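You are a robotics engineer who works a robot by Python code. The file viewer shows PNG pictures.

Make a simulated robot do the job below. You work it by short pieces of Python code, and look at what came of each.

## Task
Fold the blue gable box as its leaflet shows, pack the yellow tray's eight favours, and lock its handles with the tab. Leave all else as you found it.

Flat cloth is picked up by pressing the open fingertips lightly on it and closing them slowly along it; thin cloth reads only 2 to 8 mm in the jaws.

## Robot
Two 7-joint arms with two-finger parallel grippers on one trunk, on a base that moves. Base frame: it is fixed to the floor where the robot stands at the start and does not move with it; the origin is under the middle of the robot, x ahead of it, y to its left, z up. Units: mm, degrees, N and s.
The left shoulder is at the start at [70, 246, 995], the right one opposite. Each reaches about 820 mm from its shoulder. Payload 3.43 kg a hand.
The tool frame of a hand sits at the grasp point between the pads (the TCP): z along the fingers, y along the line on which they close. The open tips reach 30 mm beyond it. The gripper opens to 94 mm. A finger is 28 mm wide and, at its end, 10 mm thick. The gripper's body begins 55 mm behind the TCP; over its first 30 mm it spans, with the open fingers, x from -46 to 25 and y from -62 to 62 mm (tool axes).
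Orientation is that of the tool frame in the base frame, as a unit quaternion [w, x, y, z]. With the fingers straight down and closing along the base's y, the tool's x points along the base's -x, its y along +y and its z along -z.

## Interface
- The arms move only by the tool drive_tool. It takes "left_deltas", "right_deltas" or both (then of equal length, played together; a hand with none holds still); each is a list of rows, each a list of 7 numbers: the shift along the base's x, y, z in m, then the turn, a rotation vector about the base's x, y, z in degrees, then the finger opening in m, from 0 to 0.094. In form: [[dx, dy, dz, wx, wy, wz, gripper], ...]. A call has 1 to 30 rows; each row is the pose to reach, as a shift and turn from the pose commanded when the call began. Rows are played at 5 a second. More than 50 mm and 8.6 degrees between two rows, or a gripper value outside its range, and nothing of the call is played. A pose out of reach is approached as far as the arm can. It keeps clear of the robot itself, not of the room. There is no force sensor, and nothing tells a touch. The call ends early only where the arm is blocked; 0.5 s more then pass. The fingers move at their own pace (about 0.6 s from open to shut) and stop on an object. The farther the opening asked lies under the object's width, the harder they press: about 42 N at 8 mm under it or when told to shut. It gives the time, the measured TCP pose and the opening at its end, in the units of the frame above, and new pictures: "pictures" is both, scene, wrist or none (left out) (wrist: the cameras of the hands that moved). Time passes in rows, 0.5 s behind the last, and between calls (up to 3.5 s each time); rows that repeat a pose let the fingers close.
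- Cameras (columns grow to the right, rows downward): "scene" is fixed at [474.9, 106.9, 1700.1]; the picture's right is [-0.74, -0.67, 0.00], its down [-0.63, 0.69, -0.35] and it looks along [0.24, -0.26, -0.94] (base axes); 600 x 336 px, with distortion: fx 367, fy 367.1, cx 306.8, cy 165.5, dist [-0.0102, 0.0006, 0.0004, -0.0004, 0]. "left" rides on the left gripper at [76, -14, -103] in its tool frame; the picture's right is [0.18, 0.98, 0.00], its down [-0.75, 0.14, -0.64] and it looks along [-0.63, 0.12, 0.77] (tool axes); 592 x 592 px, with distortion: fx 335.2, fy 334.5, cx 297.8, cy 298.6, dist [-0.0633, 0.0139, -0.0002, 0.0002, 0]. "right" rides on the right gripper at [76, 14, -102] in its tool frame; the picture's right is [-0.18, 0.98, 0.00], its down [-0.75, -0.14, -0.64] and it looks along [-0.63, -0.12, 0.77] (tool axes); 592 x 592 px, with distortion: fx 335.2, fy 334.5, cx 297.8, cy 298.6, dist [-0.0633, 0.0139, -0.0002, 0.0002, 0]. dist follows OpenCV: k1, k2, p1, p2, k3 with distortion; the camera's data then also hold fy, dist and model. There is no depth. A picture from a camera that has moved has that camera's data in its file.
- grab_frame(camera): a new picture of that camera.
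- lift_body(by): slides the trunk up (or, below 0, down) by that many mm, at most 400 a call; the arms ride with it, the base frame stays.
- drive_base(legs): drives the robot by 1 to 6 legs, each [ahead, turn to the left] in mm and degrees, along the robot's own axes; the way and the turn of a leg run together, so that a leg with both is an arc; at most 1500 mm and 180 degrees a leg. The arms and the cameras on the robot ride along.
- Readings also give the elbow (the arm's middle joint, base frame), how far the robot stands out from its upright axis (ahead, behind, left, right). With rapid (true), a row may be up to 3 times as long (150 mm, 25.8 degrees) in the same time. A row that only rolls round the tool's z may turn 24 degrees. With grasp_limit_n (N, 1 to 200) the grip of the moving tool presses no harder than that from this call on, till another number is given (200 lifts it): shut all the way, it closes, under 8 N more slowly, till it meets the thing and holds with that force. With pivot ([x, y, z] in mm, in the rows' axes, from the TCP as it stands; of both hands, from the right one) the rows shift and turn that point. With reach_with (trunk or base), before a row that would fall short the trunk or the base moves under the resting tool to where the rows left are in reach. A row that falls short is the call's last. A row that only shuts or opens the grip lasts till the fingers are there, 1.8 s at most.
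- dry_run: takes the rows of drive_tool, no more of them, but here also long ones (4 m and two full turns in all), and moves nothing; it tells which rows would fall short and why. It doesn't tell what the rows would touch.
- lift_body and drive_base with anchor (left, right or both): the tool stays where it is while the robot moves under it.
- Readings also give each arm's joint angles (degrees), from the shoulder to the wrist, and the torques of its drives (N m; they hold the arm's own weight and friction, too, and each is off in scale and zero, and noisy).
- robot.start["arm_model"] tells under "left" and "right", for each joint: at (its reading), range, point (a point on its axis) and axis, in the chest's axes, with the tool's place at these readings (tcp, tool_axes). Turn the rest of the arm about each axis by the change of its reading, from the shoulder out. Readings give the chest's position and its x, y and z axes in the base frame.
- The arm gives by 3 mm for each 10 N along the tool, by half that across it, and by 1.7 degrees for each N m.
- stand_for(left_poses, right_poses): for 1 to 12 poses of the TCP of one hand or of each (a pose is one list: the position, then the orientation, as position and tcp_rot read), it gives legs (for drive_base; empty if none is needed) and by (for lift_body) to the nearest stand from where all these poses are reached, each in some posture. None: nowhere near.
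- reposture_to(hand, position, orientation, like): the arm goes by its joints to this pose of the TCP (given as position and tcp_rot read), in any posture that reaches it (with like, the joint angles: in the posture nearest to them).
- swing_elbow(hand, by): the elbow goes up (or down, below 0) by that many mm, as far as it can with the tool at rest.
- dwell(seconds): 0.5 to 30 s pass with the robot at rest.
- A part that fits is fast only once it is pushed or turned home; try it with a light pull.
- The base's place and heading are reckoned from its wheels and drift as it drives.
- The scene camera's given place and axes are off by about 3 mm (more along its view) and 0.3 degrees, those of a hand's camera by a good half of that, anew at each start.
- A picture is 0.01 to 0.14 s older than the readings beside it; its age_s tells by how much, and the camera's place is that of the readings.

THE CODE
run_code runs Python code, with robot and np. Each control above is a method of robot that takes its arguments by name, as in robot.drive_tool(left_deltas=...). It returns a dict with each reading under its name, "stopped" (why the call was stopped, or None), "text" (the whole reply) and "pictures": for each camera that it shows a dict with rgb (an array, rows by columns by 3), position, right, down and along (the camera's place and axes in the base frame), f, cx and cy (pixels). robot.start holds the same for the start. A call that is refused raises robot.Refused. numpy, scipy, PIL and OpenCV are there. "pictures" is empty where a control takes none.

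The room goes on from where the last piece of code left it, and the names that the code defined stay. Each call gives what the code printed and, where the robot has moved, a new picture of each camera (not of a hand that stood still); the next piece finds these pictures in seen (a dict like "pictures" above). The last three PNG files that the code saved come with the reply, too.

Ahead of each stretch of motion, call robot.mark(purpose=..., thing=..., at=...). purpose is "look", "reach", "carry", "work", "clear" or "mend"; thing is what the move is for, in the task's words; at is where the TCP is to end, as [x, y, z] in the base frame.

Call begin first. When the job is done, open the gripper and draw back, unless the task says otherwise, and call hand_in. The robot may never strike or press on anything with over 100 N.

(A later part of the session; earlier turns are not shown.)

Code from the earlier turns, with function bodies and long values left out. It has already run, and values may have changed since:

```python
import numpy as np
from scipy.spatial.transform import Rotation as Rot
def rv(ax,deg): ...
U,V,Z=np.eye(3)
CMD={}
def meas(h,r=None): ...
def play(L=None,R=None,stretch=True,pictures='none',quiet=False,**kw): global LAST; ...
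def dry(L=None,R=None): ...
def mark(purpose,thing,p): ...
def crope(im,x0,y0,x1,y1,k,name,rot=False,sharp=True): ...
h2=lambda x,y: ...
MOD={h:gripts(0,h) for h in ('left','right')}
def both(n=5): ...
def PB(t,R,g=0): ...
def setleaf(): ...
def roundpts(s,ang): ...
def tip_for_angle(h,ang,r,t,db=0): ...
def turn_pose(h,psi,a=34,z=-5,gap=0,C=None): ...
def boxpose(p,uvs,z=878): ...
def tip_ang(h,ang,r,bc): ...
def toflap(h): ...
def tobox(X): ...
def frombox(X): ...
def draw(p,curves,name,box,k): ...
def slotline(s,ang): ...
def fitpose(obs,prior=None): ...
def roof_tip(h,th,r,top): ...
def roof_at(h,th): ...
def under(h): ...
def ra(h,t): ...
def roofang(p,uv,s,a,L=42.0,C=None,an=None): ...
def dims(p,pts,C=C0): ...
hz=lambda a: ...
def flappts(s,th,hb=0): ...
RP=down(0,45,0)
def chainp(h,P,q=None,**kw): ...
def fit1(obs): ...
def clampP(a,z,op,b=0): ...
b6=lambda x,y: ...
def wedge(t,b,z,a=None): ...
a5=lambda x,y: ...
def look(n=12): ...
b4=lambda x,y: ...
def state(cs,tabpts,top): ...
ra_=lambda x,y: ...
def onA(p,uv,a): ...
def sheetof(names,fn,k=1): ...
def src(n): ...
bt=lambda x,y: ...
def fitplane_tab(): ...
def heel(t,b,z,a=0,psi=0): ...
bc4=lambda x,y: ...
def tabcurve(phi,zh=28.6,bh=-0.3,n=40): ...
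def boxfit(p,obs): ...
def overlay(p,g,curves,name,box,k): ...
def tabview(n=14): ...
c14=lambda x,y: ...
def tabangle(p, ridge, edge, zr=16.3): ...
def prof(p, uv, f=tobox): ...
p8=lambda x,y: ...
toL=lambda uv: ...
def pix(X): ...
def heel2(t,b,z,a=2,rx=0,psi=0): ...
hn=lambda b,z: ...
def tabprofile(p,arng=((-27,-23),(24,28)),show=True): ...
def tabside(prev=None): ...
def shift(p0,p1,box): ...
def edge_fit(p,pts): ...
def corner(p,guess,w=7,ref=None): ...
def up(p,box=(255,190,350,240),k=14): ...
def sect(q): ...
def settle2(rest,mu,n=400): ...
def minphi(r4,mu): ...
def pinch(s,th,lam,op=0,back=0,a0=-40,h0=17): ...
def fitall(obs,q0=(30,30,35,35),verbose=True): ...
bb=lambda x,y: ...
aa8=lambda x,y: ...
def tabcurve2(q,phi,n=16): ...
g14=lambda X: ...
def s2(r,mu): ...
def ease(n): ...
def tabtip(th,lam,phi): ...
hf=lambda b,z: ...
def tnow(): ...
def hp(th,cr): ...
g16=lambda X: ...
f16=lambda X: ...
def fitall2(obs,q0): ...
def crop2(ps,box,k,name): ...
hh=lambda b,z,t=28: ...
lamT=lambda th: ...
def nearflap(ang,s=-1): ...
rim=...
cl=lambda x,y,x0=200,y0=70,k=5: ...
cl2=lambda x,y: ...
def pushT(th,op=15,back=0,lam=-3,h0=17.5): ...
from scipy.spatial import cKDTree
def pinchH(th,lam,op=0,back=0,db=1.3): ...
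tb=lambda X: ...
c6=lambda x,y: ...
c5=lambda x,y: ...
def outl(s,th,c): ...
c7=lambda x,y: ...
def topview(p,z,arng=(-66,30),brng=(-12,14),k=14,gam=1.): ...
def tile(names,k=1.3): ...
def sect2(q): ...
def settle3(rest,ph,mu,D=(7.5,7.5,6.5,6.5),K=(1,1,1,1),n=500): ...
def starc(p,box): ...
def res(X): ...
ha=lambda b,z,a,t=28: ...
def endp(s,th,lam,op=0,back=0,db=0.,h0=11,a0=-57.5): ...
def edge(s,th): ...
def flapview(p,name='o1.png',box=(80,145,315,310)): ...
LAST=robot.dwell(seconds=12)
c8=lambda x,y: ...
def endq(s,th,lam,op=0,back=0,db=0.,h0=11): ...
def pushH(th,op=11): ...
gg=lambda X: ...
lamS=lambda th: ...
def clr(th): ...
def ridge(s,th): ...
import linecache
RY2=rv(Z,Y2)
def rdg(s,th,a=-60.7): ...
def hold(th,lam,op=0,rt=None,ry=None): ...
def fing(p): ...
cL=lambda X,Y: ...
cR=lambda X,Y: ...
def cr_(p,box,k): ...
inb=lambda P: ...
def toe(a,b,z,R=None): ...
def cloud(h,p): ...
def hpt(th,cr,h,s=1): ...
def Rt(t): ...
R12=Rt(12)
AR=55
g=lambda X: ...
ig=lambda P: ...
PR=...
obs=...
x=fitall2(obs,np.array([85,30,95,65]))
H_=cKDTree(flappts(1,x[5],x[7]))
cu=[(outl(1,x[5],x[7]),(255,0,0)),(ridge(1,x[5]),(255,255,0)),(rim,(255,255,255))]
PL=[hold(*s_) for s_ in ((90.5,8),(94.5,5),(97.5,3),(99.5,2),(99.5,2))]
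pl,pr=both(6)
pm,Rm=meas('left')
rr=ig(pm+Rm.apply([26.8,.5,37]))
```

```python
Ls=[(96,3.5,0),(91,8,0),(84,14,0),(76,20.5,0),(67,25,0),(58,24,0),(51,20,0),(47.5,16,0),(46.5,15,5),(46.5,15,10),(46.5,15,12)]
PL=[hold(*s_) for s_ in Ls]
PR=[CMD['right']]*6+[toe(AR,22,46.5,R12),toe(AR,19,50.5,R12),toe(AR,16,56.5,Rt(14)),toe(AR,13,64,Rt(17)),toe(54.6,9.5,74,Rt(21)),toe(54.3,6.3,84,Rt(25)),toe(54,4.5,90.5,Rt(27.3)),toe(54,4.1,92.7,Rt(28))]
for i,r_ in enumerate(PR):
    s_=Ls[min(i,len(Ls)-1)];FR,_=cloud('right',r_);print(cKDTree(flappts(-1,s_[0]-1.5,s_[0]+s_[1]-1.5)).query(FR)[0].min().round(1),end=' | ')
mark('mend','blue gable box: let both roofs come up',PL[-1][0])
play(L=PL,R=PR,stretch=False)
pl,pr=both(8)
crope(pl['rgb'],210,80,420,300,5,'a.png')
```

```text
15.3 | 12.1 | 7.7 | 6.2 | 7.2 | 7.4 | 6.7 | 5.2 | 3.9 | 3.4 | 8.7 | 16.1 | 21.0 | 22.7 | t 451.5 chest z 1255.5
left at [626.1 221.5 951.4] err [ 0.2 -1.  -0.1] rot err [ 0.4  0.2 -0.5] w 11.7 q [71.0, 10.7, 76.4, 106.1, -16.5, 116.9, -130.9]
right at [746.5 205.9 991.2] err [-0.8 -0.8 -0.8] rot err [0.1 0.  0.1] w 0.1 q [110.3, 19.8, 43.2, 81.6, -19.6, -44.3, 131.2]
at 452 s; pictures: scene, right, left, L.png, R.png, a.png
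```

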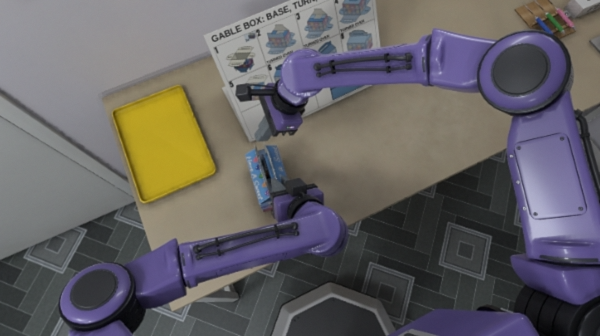

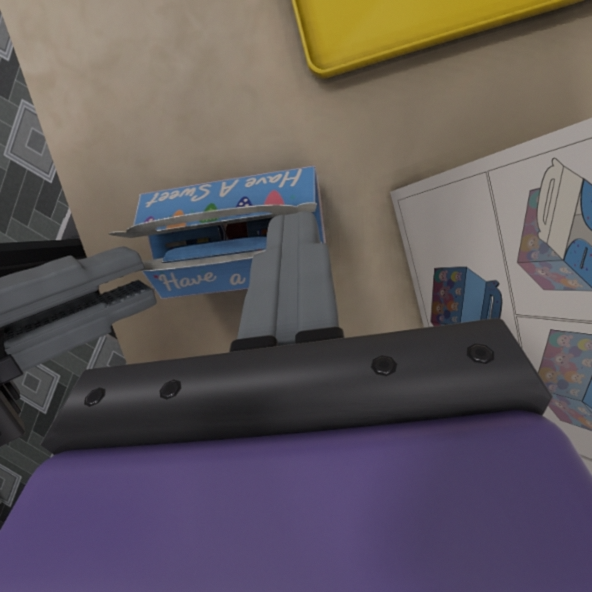

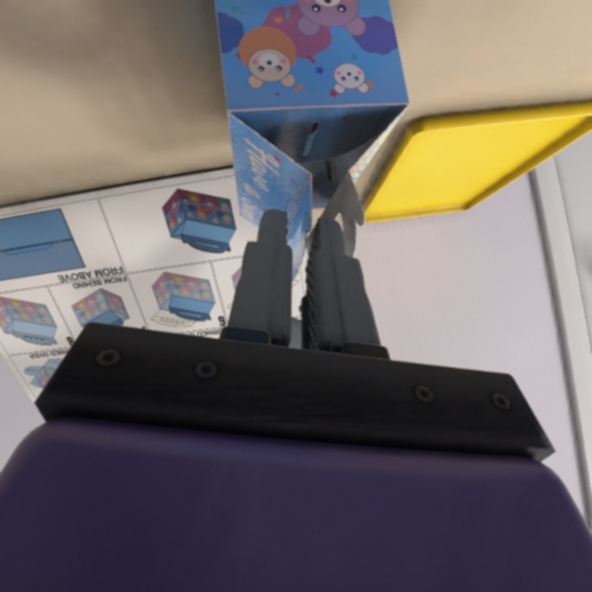

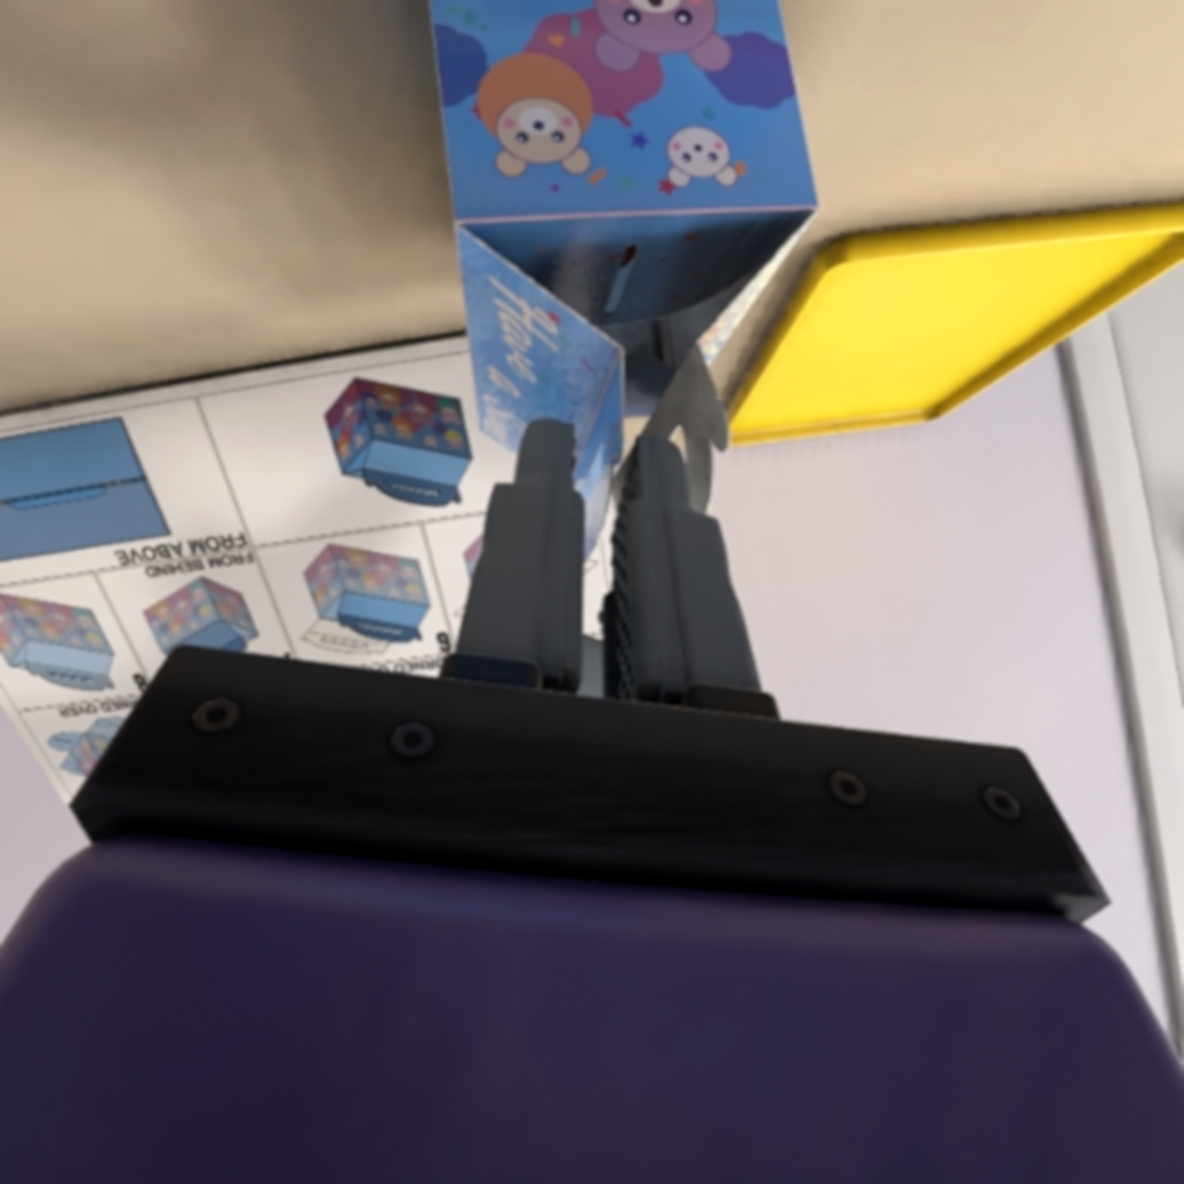

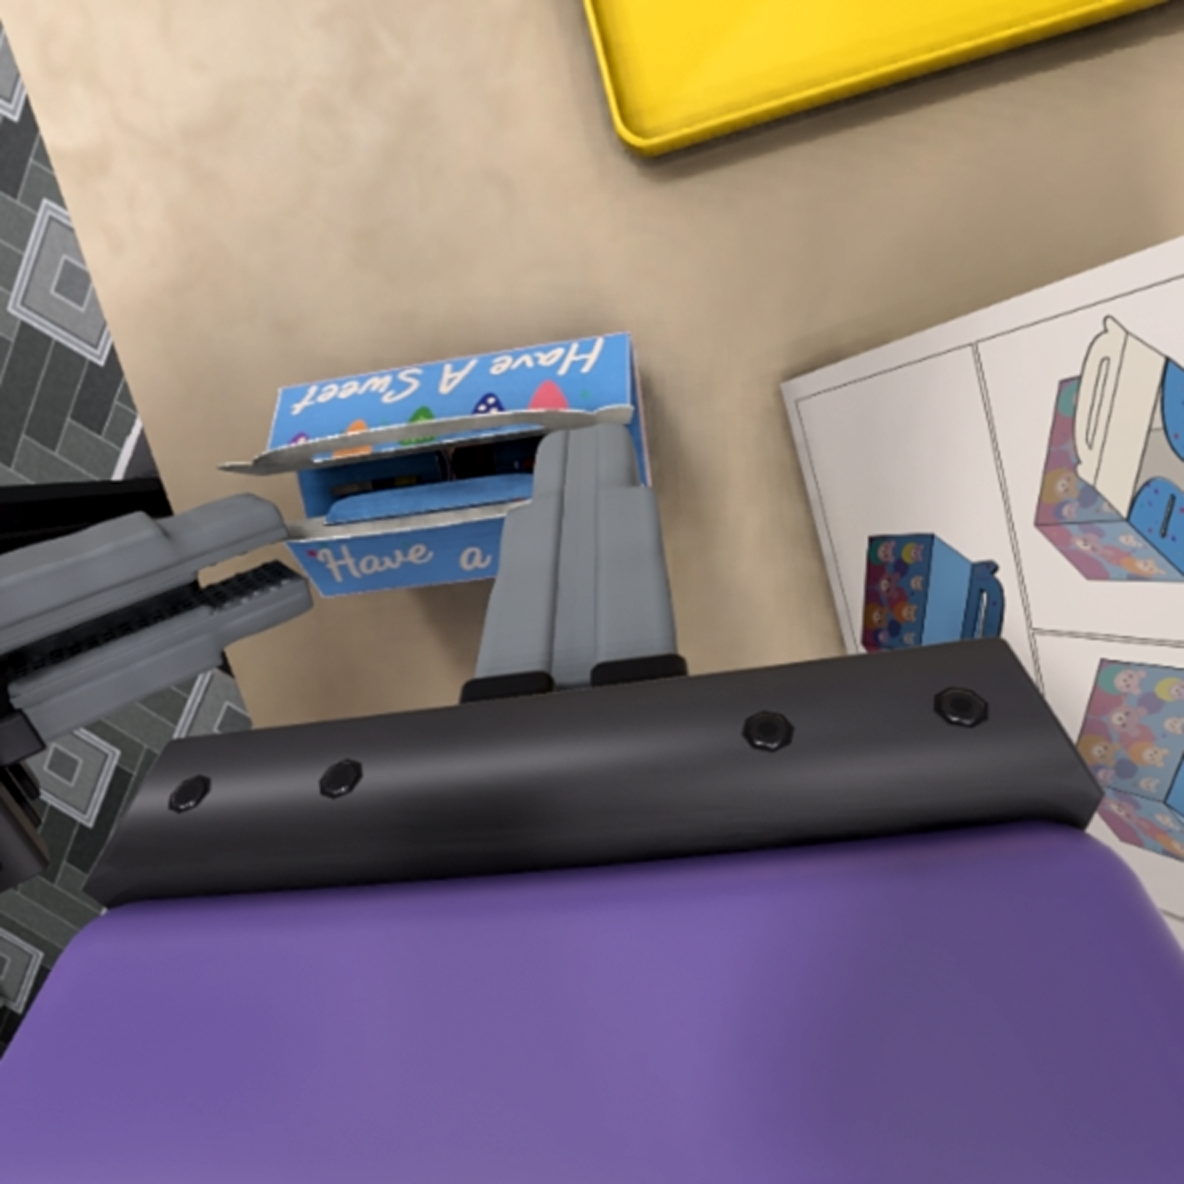

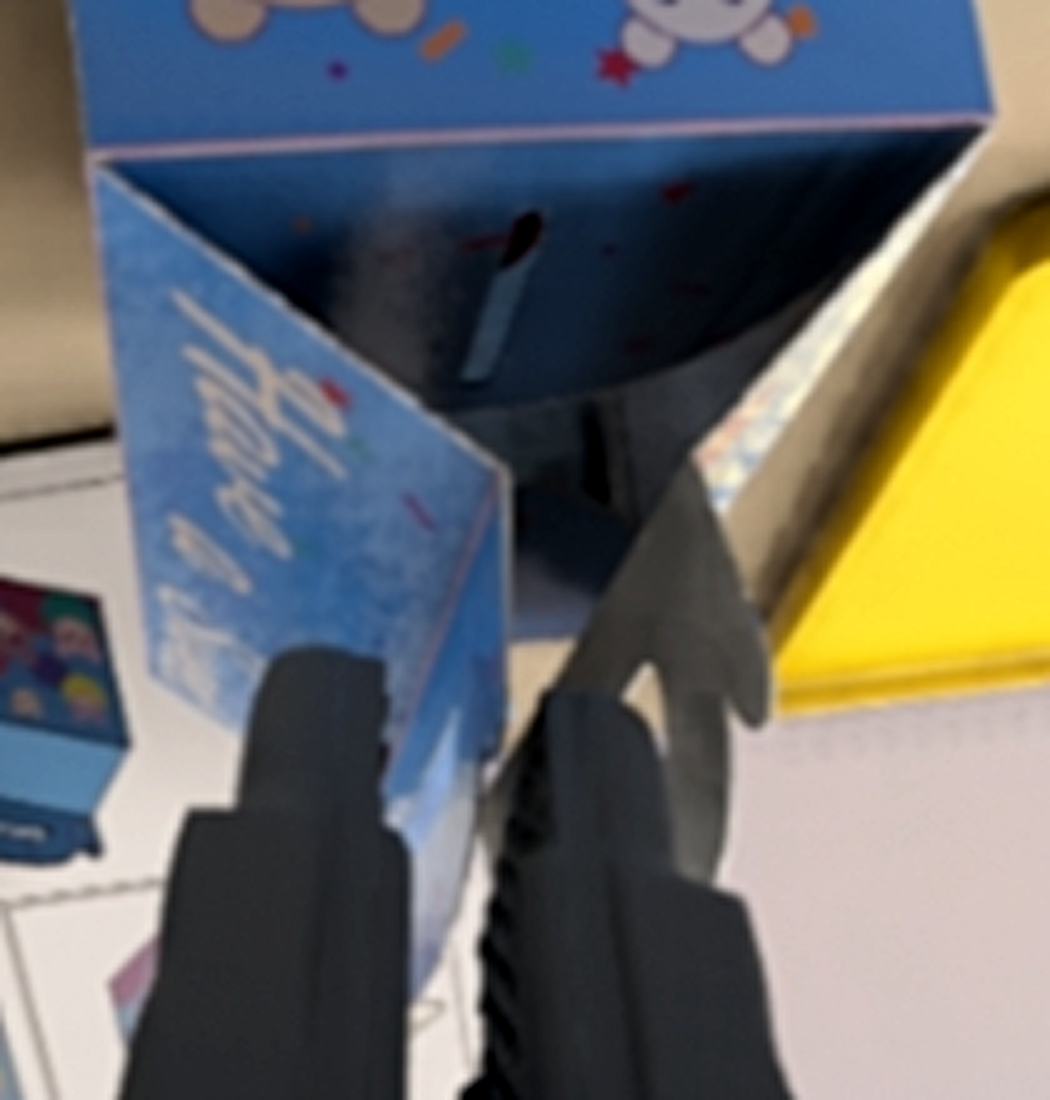

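```python
cL=lambda X,Y:cl(X,Y,210,80,5)
obs=[(pl,('box',-63.6,-38.75,0),cL(90,156)),(pl,('box',-63.6,38.75,0),cL(996,117)),(pl,('box',63.6,-38.75,0),cL(152,680)),
(pl,('h',-1,-60.7,0),cL(505,470)),(pl,('h',1,-60.7,0),cL(693,455)),(pl,('h',1,-51.6,18.9),cL(728,702)),(pl,('h',-1,-51.6,18.9),cL(482,752)),
(pr,('box',63.6,38.75,0),h2(630,332)),(pr,('box',-63.6,38.75,0),h2(279,387)),(pr,('box',-63.6,-38.75,0),h2(323,598)),(pr,('h',1,-51.6,18.9),h2(252,463)),(pr,('h',1,51.6,18.9),h2(596,412))]
x=fitall2(obs,np.array([46,48,55,56]))
Q=rv(Z,x[3])*rv(U,x[8])*rv(V,x[9])
cu=[(outl(1,x[5],x[7]),(255,0,0)),(ridge(-1,x[4]),(0,255,255)),(rim,(255,255,255))]+[(outl(-1,x[4],c_),col) for c_,col in ((50,(255,255,0)),(55,(0,255,0)),(60,(255,0,255)))]
overlay(pl,g,cu,'a.png',(250,140,380,300),7);overlay(pr,g,cu,'b.png',(95,190,295,310),6)
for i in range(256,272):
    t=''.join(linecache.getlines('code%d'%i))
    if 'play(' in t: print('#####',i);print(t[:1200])
```

```text
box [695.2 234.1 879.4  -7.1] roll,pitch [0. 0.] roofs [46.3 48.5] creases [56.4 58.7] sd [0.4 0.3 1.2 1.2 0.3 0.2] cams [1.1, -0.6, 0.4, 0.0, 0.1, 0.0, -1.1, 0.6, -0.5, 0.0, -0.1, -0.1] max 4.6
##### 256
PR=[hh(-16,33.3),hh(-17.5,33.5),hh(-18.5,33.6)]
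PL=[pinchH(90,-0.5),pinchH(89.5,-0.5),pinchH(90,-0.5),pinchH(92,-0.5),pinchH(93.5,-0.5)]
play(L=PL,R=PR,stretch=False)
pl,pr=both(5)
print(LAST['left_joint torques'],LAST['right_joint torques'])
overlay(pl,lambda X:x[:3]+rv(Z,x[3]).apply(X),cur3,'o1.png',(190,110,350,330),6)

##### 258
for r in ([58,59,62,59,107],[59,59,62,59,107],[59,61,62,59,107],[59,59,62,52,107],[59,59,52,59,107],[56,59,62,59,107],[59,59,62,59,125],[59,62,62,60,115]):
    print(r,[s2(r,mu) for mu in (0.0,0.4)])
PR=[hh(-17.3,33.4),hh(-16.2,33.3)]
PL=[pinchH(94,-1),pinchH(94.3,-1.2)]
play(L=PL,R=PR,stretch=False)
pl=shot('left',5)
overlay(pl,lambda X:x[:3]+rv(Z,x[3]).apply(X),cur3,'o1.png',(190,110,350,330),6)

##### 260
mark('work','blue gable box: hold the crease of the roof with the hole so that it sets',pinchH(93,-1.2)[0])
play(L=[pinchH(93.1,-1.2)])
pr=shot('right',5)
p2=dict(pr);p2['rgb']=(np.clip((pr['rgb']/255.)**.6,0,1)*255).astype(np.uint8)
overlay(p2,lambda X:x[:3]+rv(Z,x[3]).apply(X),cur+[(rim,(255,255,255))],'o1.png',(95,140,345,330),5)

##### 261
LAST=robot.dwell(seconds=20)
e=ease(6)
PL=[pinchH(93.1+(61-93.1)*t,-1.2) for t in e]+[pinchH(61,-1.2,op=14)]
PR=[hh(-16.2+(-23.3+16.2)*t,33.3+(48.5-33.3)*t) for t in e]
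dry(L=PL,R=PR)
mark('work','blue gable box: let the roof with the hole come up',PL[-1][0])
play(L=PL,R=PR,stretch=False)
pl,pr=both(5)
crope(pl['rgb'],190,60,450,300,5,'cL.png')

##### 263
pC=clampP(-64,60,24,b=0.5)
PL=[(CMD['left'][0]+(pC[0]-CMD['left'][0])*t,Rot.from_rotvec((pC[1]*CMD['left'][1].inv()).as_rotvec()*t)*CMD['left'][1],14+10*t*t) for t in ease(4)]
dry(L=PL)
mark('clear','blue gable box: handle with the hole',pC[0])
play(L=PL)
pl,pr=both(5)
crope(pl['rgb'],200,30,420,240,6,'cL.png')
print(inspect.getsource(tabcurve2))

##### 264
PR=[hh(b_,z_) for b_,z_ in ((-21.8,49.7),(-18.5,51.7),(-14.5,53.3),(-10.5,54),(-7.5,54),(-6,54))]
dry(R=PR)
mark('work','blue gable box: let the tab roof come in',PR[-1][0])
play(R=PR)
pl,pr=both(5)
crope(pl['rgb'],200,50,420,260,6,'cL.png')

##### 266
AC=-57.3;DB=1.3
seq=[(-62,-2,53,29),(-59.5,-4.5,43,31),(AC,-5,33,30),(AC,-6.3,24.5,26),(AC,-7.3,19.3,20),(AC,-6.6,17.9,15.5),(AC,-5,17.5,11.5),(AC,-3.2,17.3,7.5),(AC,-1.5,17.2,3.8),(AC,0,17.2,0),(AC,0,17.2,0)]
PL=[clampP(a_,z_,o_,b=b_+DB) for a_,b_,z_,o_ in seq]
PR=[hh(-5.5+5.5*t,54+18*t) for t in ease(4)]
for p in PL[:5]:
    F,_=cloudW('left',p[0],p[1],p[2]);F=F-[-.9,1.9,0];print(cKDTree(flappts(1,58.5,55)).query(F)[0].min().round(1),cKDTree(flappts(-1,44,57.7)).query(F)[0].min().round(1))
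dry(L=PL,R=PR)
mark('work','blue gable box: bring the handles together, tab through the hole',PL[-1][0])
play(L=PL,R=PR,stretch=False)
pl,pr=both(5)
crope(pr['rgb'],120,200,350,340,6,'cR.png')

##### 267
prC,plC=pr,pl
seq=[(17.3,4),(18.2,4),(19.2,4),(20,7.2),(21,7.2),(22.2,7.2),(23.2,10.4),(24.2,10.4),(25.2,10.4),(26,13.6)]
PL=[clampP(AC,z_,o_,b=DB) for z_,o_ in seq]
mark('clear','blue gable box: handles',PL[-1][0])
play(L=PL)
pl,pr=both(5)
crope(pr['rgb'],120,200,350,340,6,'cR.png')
at 452 s; pictures: a.png, b.png
```

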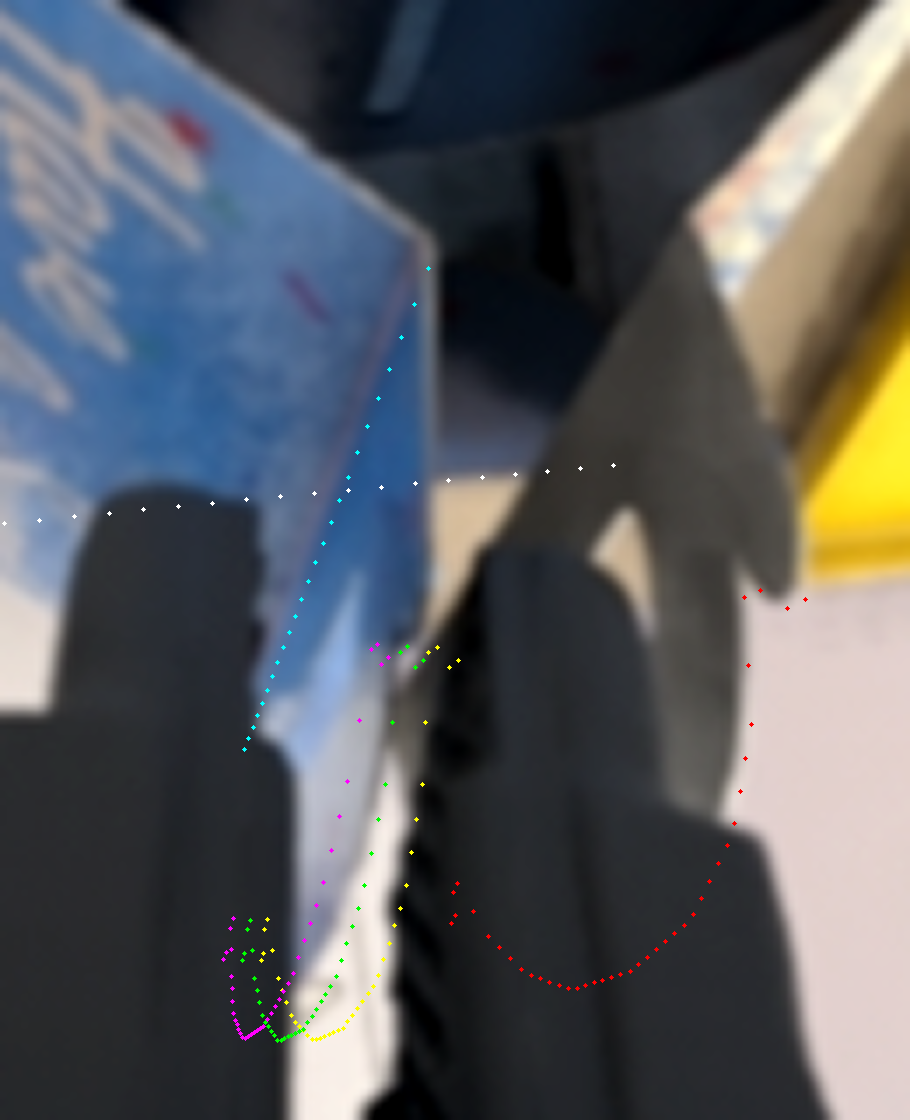

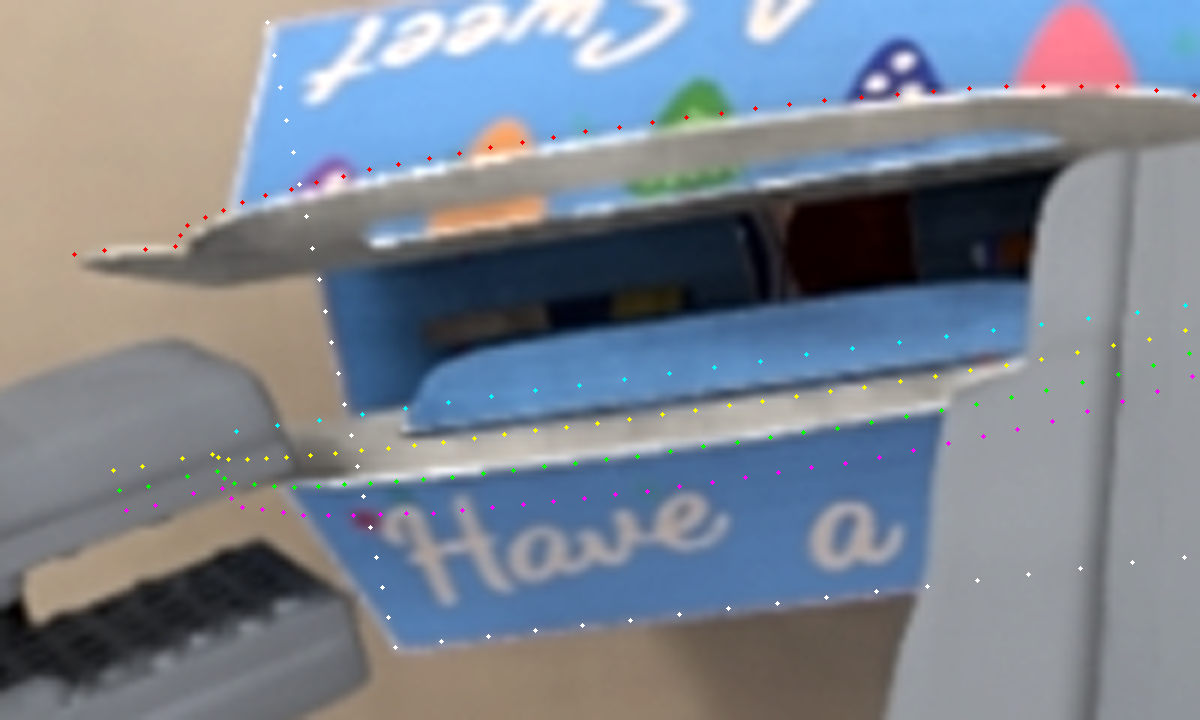

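```python
XN=np.array([695.4,234.3,878.9]);YN=-7.05;RN=rv(Z,YN)
def clampN(a,b,z,op,lam=0):
    R=RY2*rv(U,lam)*RP;return (XN+RN.apply([a,b,z])-R.apply([13.5,0,30]),R,op)
p=CMD['left'];print('now',inb(p[0]+p[1].apply([13.5,0,30])).round(1))
AC=-55.8
seq=[(-60,-12.6,45.5,12,15),(-66,-13,50.5,12,13),(-71.5,-10.5,54.5,17,9),(-72.5,-5,56,25,4.5),(-69.5,-1.8,54,32,1),(-64.5,-1,49,35,0),(-59,-1.5,41,35,0),(AC,-3,31,32,0),(AC,-5,23.5,28,0),(AC,-6.8,20,23.5,0),(AC,-7.3,18.6,19.3,0),(AC,-6.6,17.9,15.5,0),(AC,-5,17.5,11.5,0),(AC,-3.2,17.3,7.5,0),(AC,-1.5,17.2,3.8,0),(AC,0,17.2,0,0),(AC,0,17.2,0,0)]
PL=[clampN(*s_) for s_ in seq]
T_=cKDTree(flappts(-1,46.3,56));H_=cKDTree(flappts(1,48.5,58))
prev=CMD['left']
for s_,p in zip(seq[:10],PL):
    mid=((p[0]+prev[0])/2,Rot.from_rotvec((p[1]*prev[1].inv()).as_rotvec()/2)*prev[1],(p[2]+prev[2])/2);prev=p
    print(s_,[(T_.query(cloud('left',q_)[0])[0].min().round(1).item(),H_.query(cloud('left',q_)[0])[0].min().round(1).item()) for q_ in (mid,p)])
dry(L=PL)
```

```text
now [-55.9 -12.2  42.9]
(-60, -12.6, 45.5, 12, 15) [(3.6, 8.5), (4.1, 9.0)]
(-66, -13, 50.5, 12, 13) [(4.6, 10.4), (6.5, 12.6)]
(-71.5, -10.5, 54.5, 17, 9) [(10.0, 13.1), (12.4, 14.7)]
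(-72.5, -5, 56, 25, 4.5) [(12.7, 14.1), (13.2, 14.3)]
(-69.5, -1.8, 54, 32, 1) [(11.8, 12.2), (10.6, 10.7)]
(-64.5, -1, 49, 35, 0) [(8.2, 8.0), (6.8, 6.4)]
(-59, -1.5, 41, 35, 0) [(6.8, 5.5), (5.7, 4.3)]
(-55.8, -3, 31, 32, 0) [(5.8, 2.5), (6.0, 1.3)]
(-55.8, -5, 23.5, 28, 0) [(6.2, 0.3), (3.5, 0.3)]
(-55.8, -6.8, 20, 23.5, 0) [(2.1, 0.1), (0.7, 0.2)]
left 17 every row is in reach
at 452 s; pictures: scene
```

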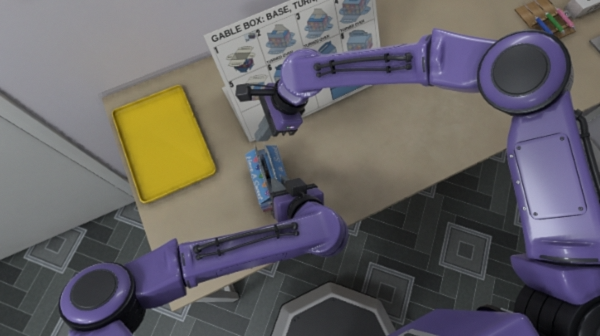

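```python
mark('work','blue gable box: bring the handles together, tab through the hole',PL[-1][0])
play(L=PL)
pl,pr=both(6)
crope(pr['rgb'],110,170,340,310,6,'cR.png')
```

```text
t 455.4 chest z 1256.0
left at [628.7 241.8 927.7] err [ 0.3 -0.7  0.8] rot err [ 0.3 -0.1 -0.3] w 1.0 q [60.7, 22.5, 82.3, 111.5, -18.2, 99.0, -118.9]
at 455 s; pictures: scene, left, L.png, R.png, cR.png
```

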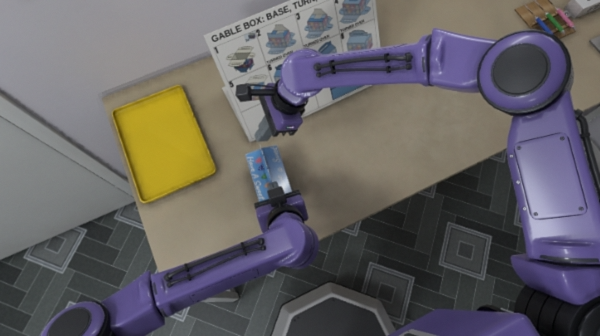

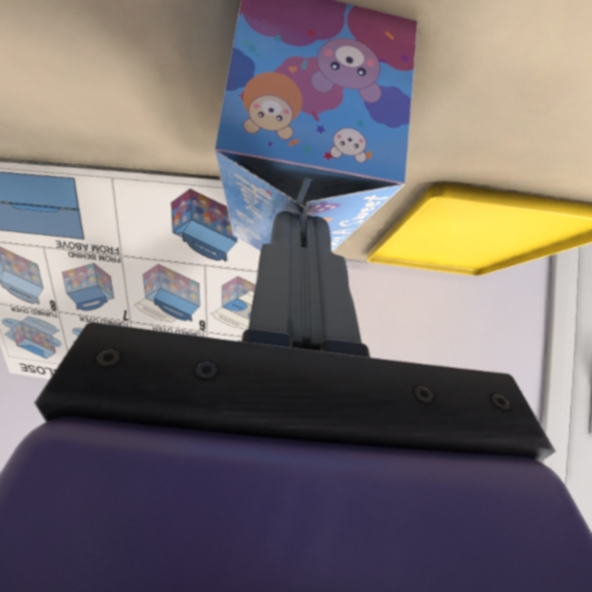

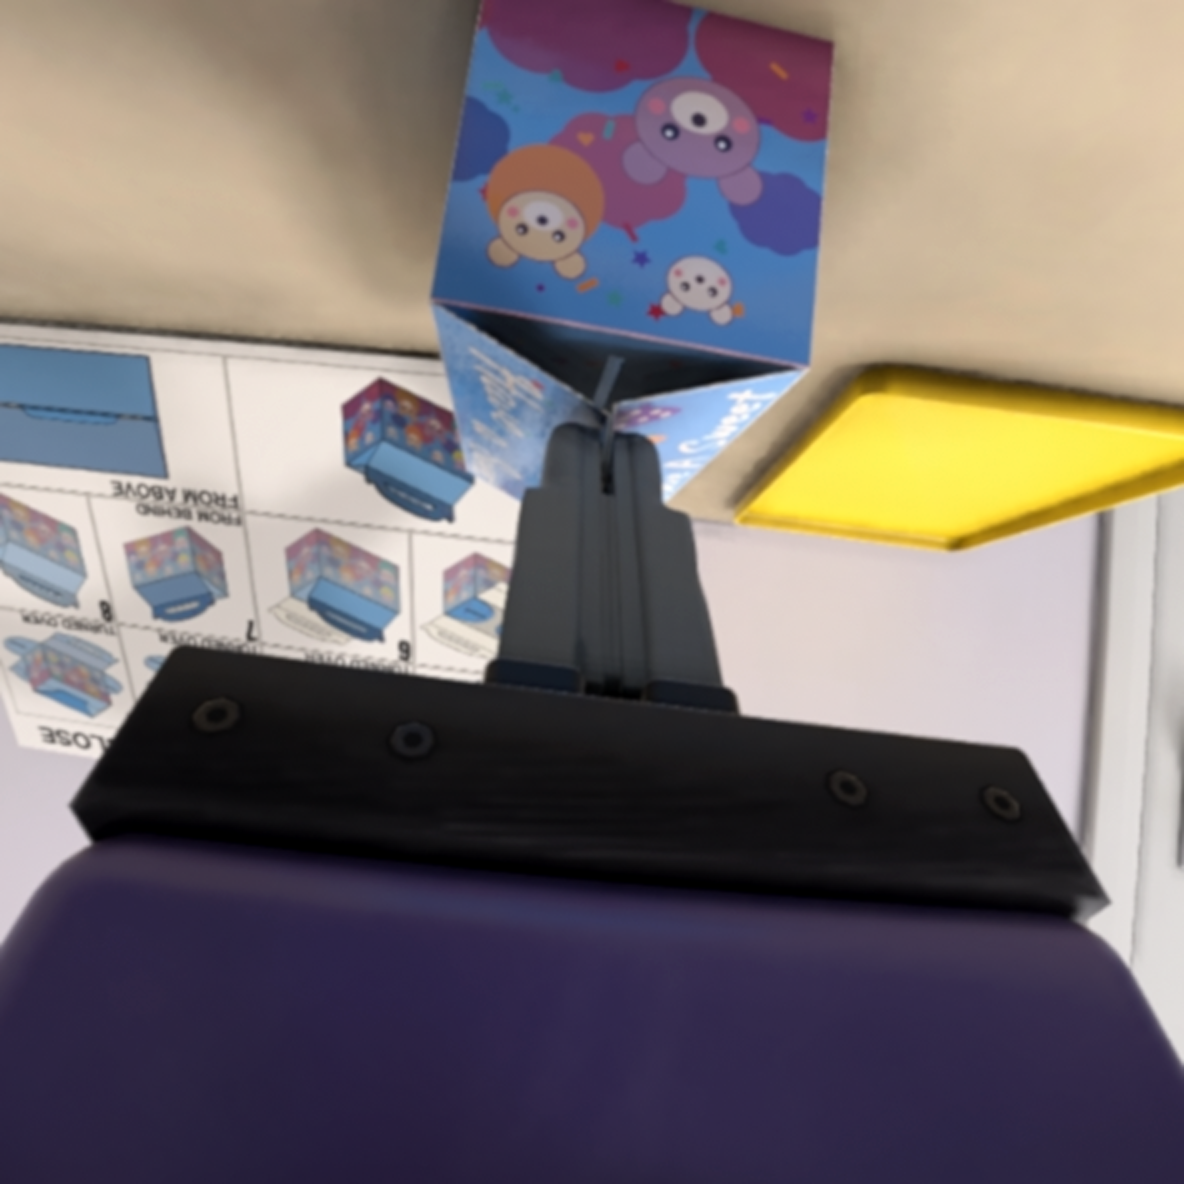

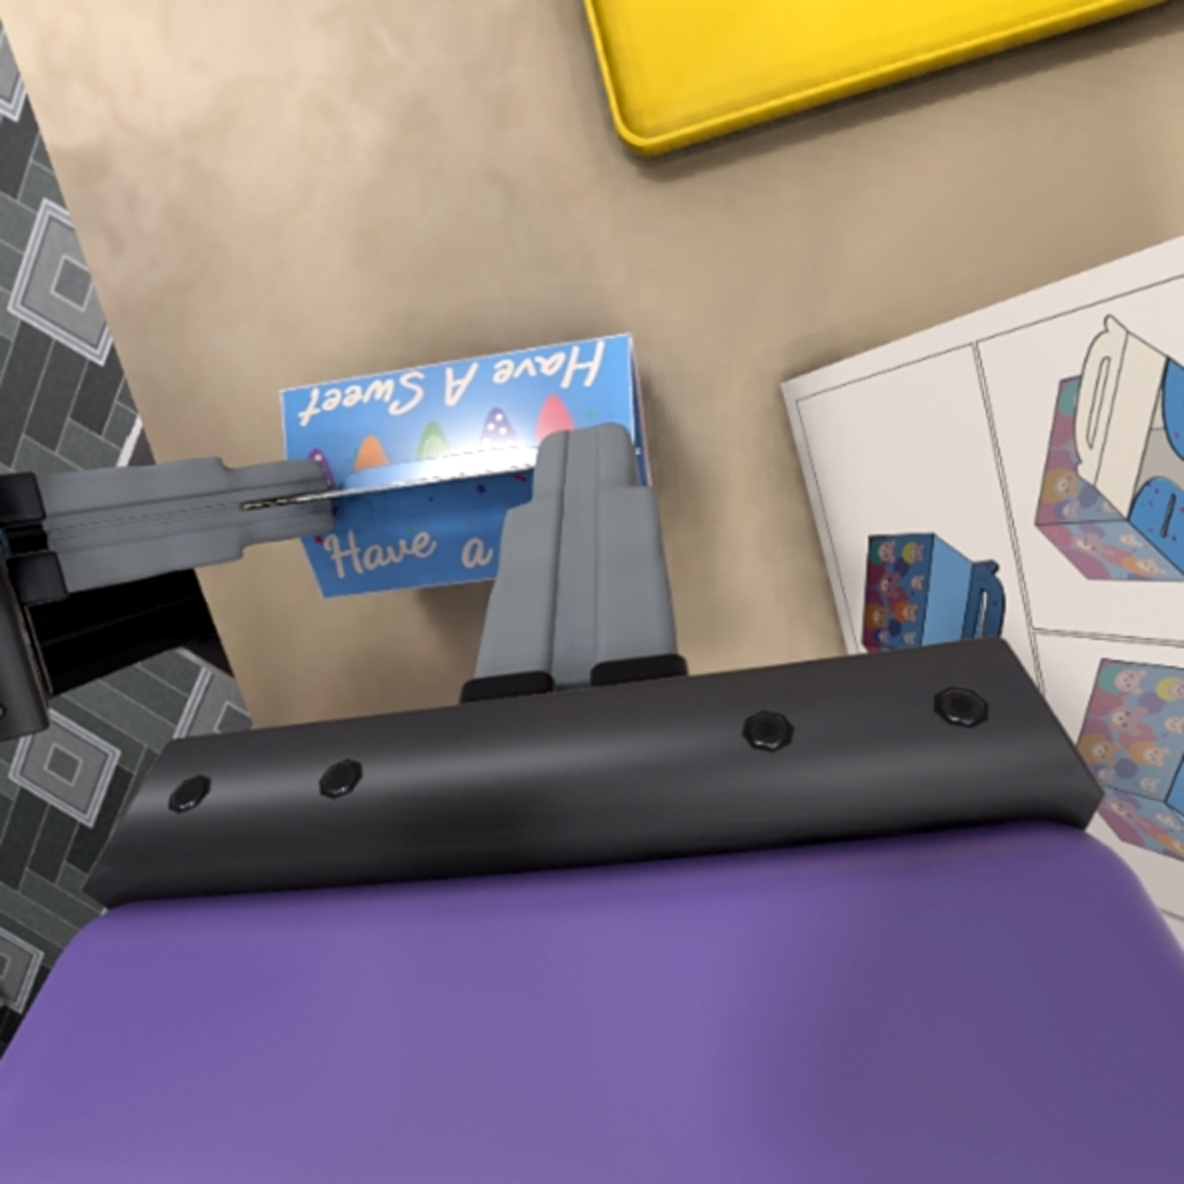

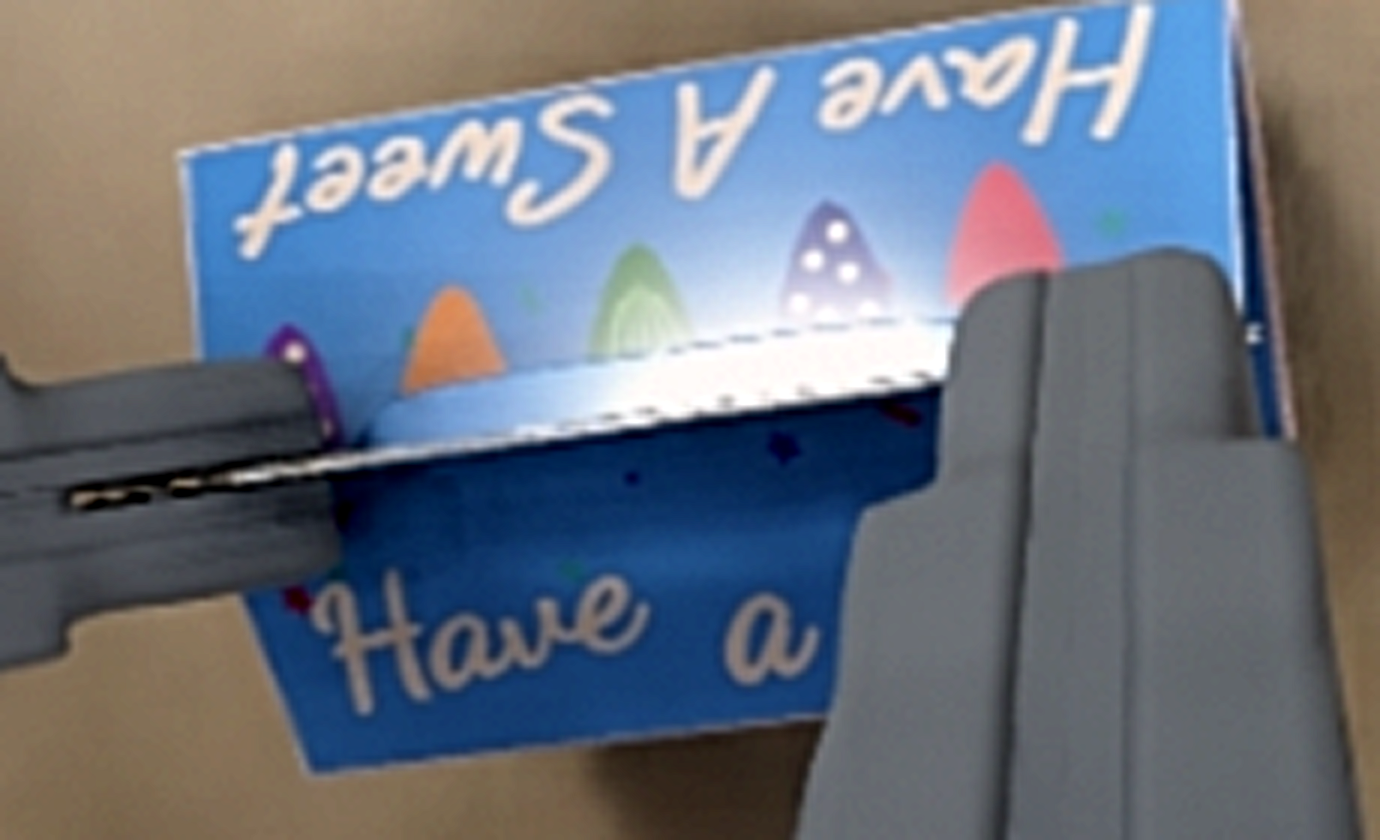

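```python
prC2,plC2=pr,pl
seq=[(17.0,4),(17.6,4),(18.3,4),(19.1,4),(19.6,7.2),(20.4,7.2),(21.3,7.2),(22.2,7.2),(23.2,10.4),(24.4,10.4),(26,13.6)]
PL=[clampN(AC,0.3,z_,o_) for z_,o_ in seq]
mark('clear','blue gable box: handles',PL[-1][0])
play(L=PL)
pl,pr=both(8)
crope(pr['rgb'],110,170,340,310,6,'cR.png')
```

```text
t 458.0 chest z 1255.7
left at [628.6 241.  935.8] err [ 0.2 -1.8  0.1] rot err [ 0.2 -0.  -0.5] w 13.6 q [60.9, 22.9, 83.4, 112.7, -18.0, 100.2, -120.4]
at 458 s; pictures: scene, left, L.png, R.png, cR.png
```

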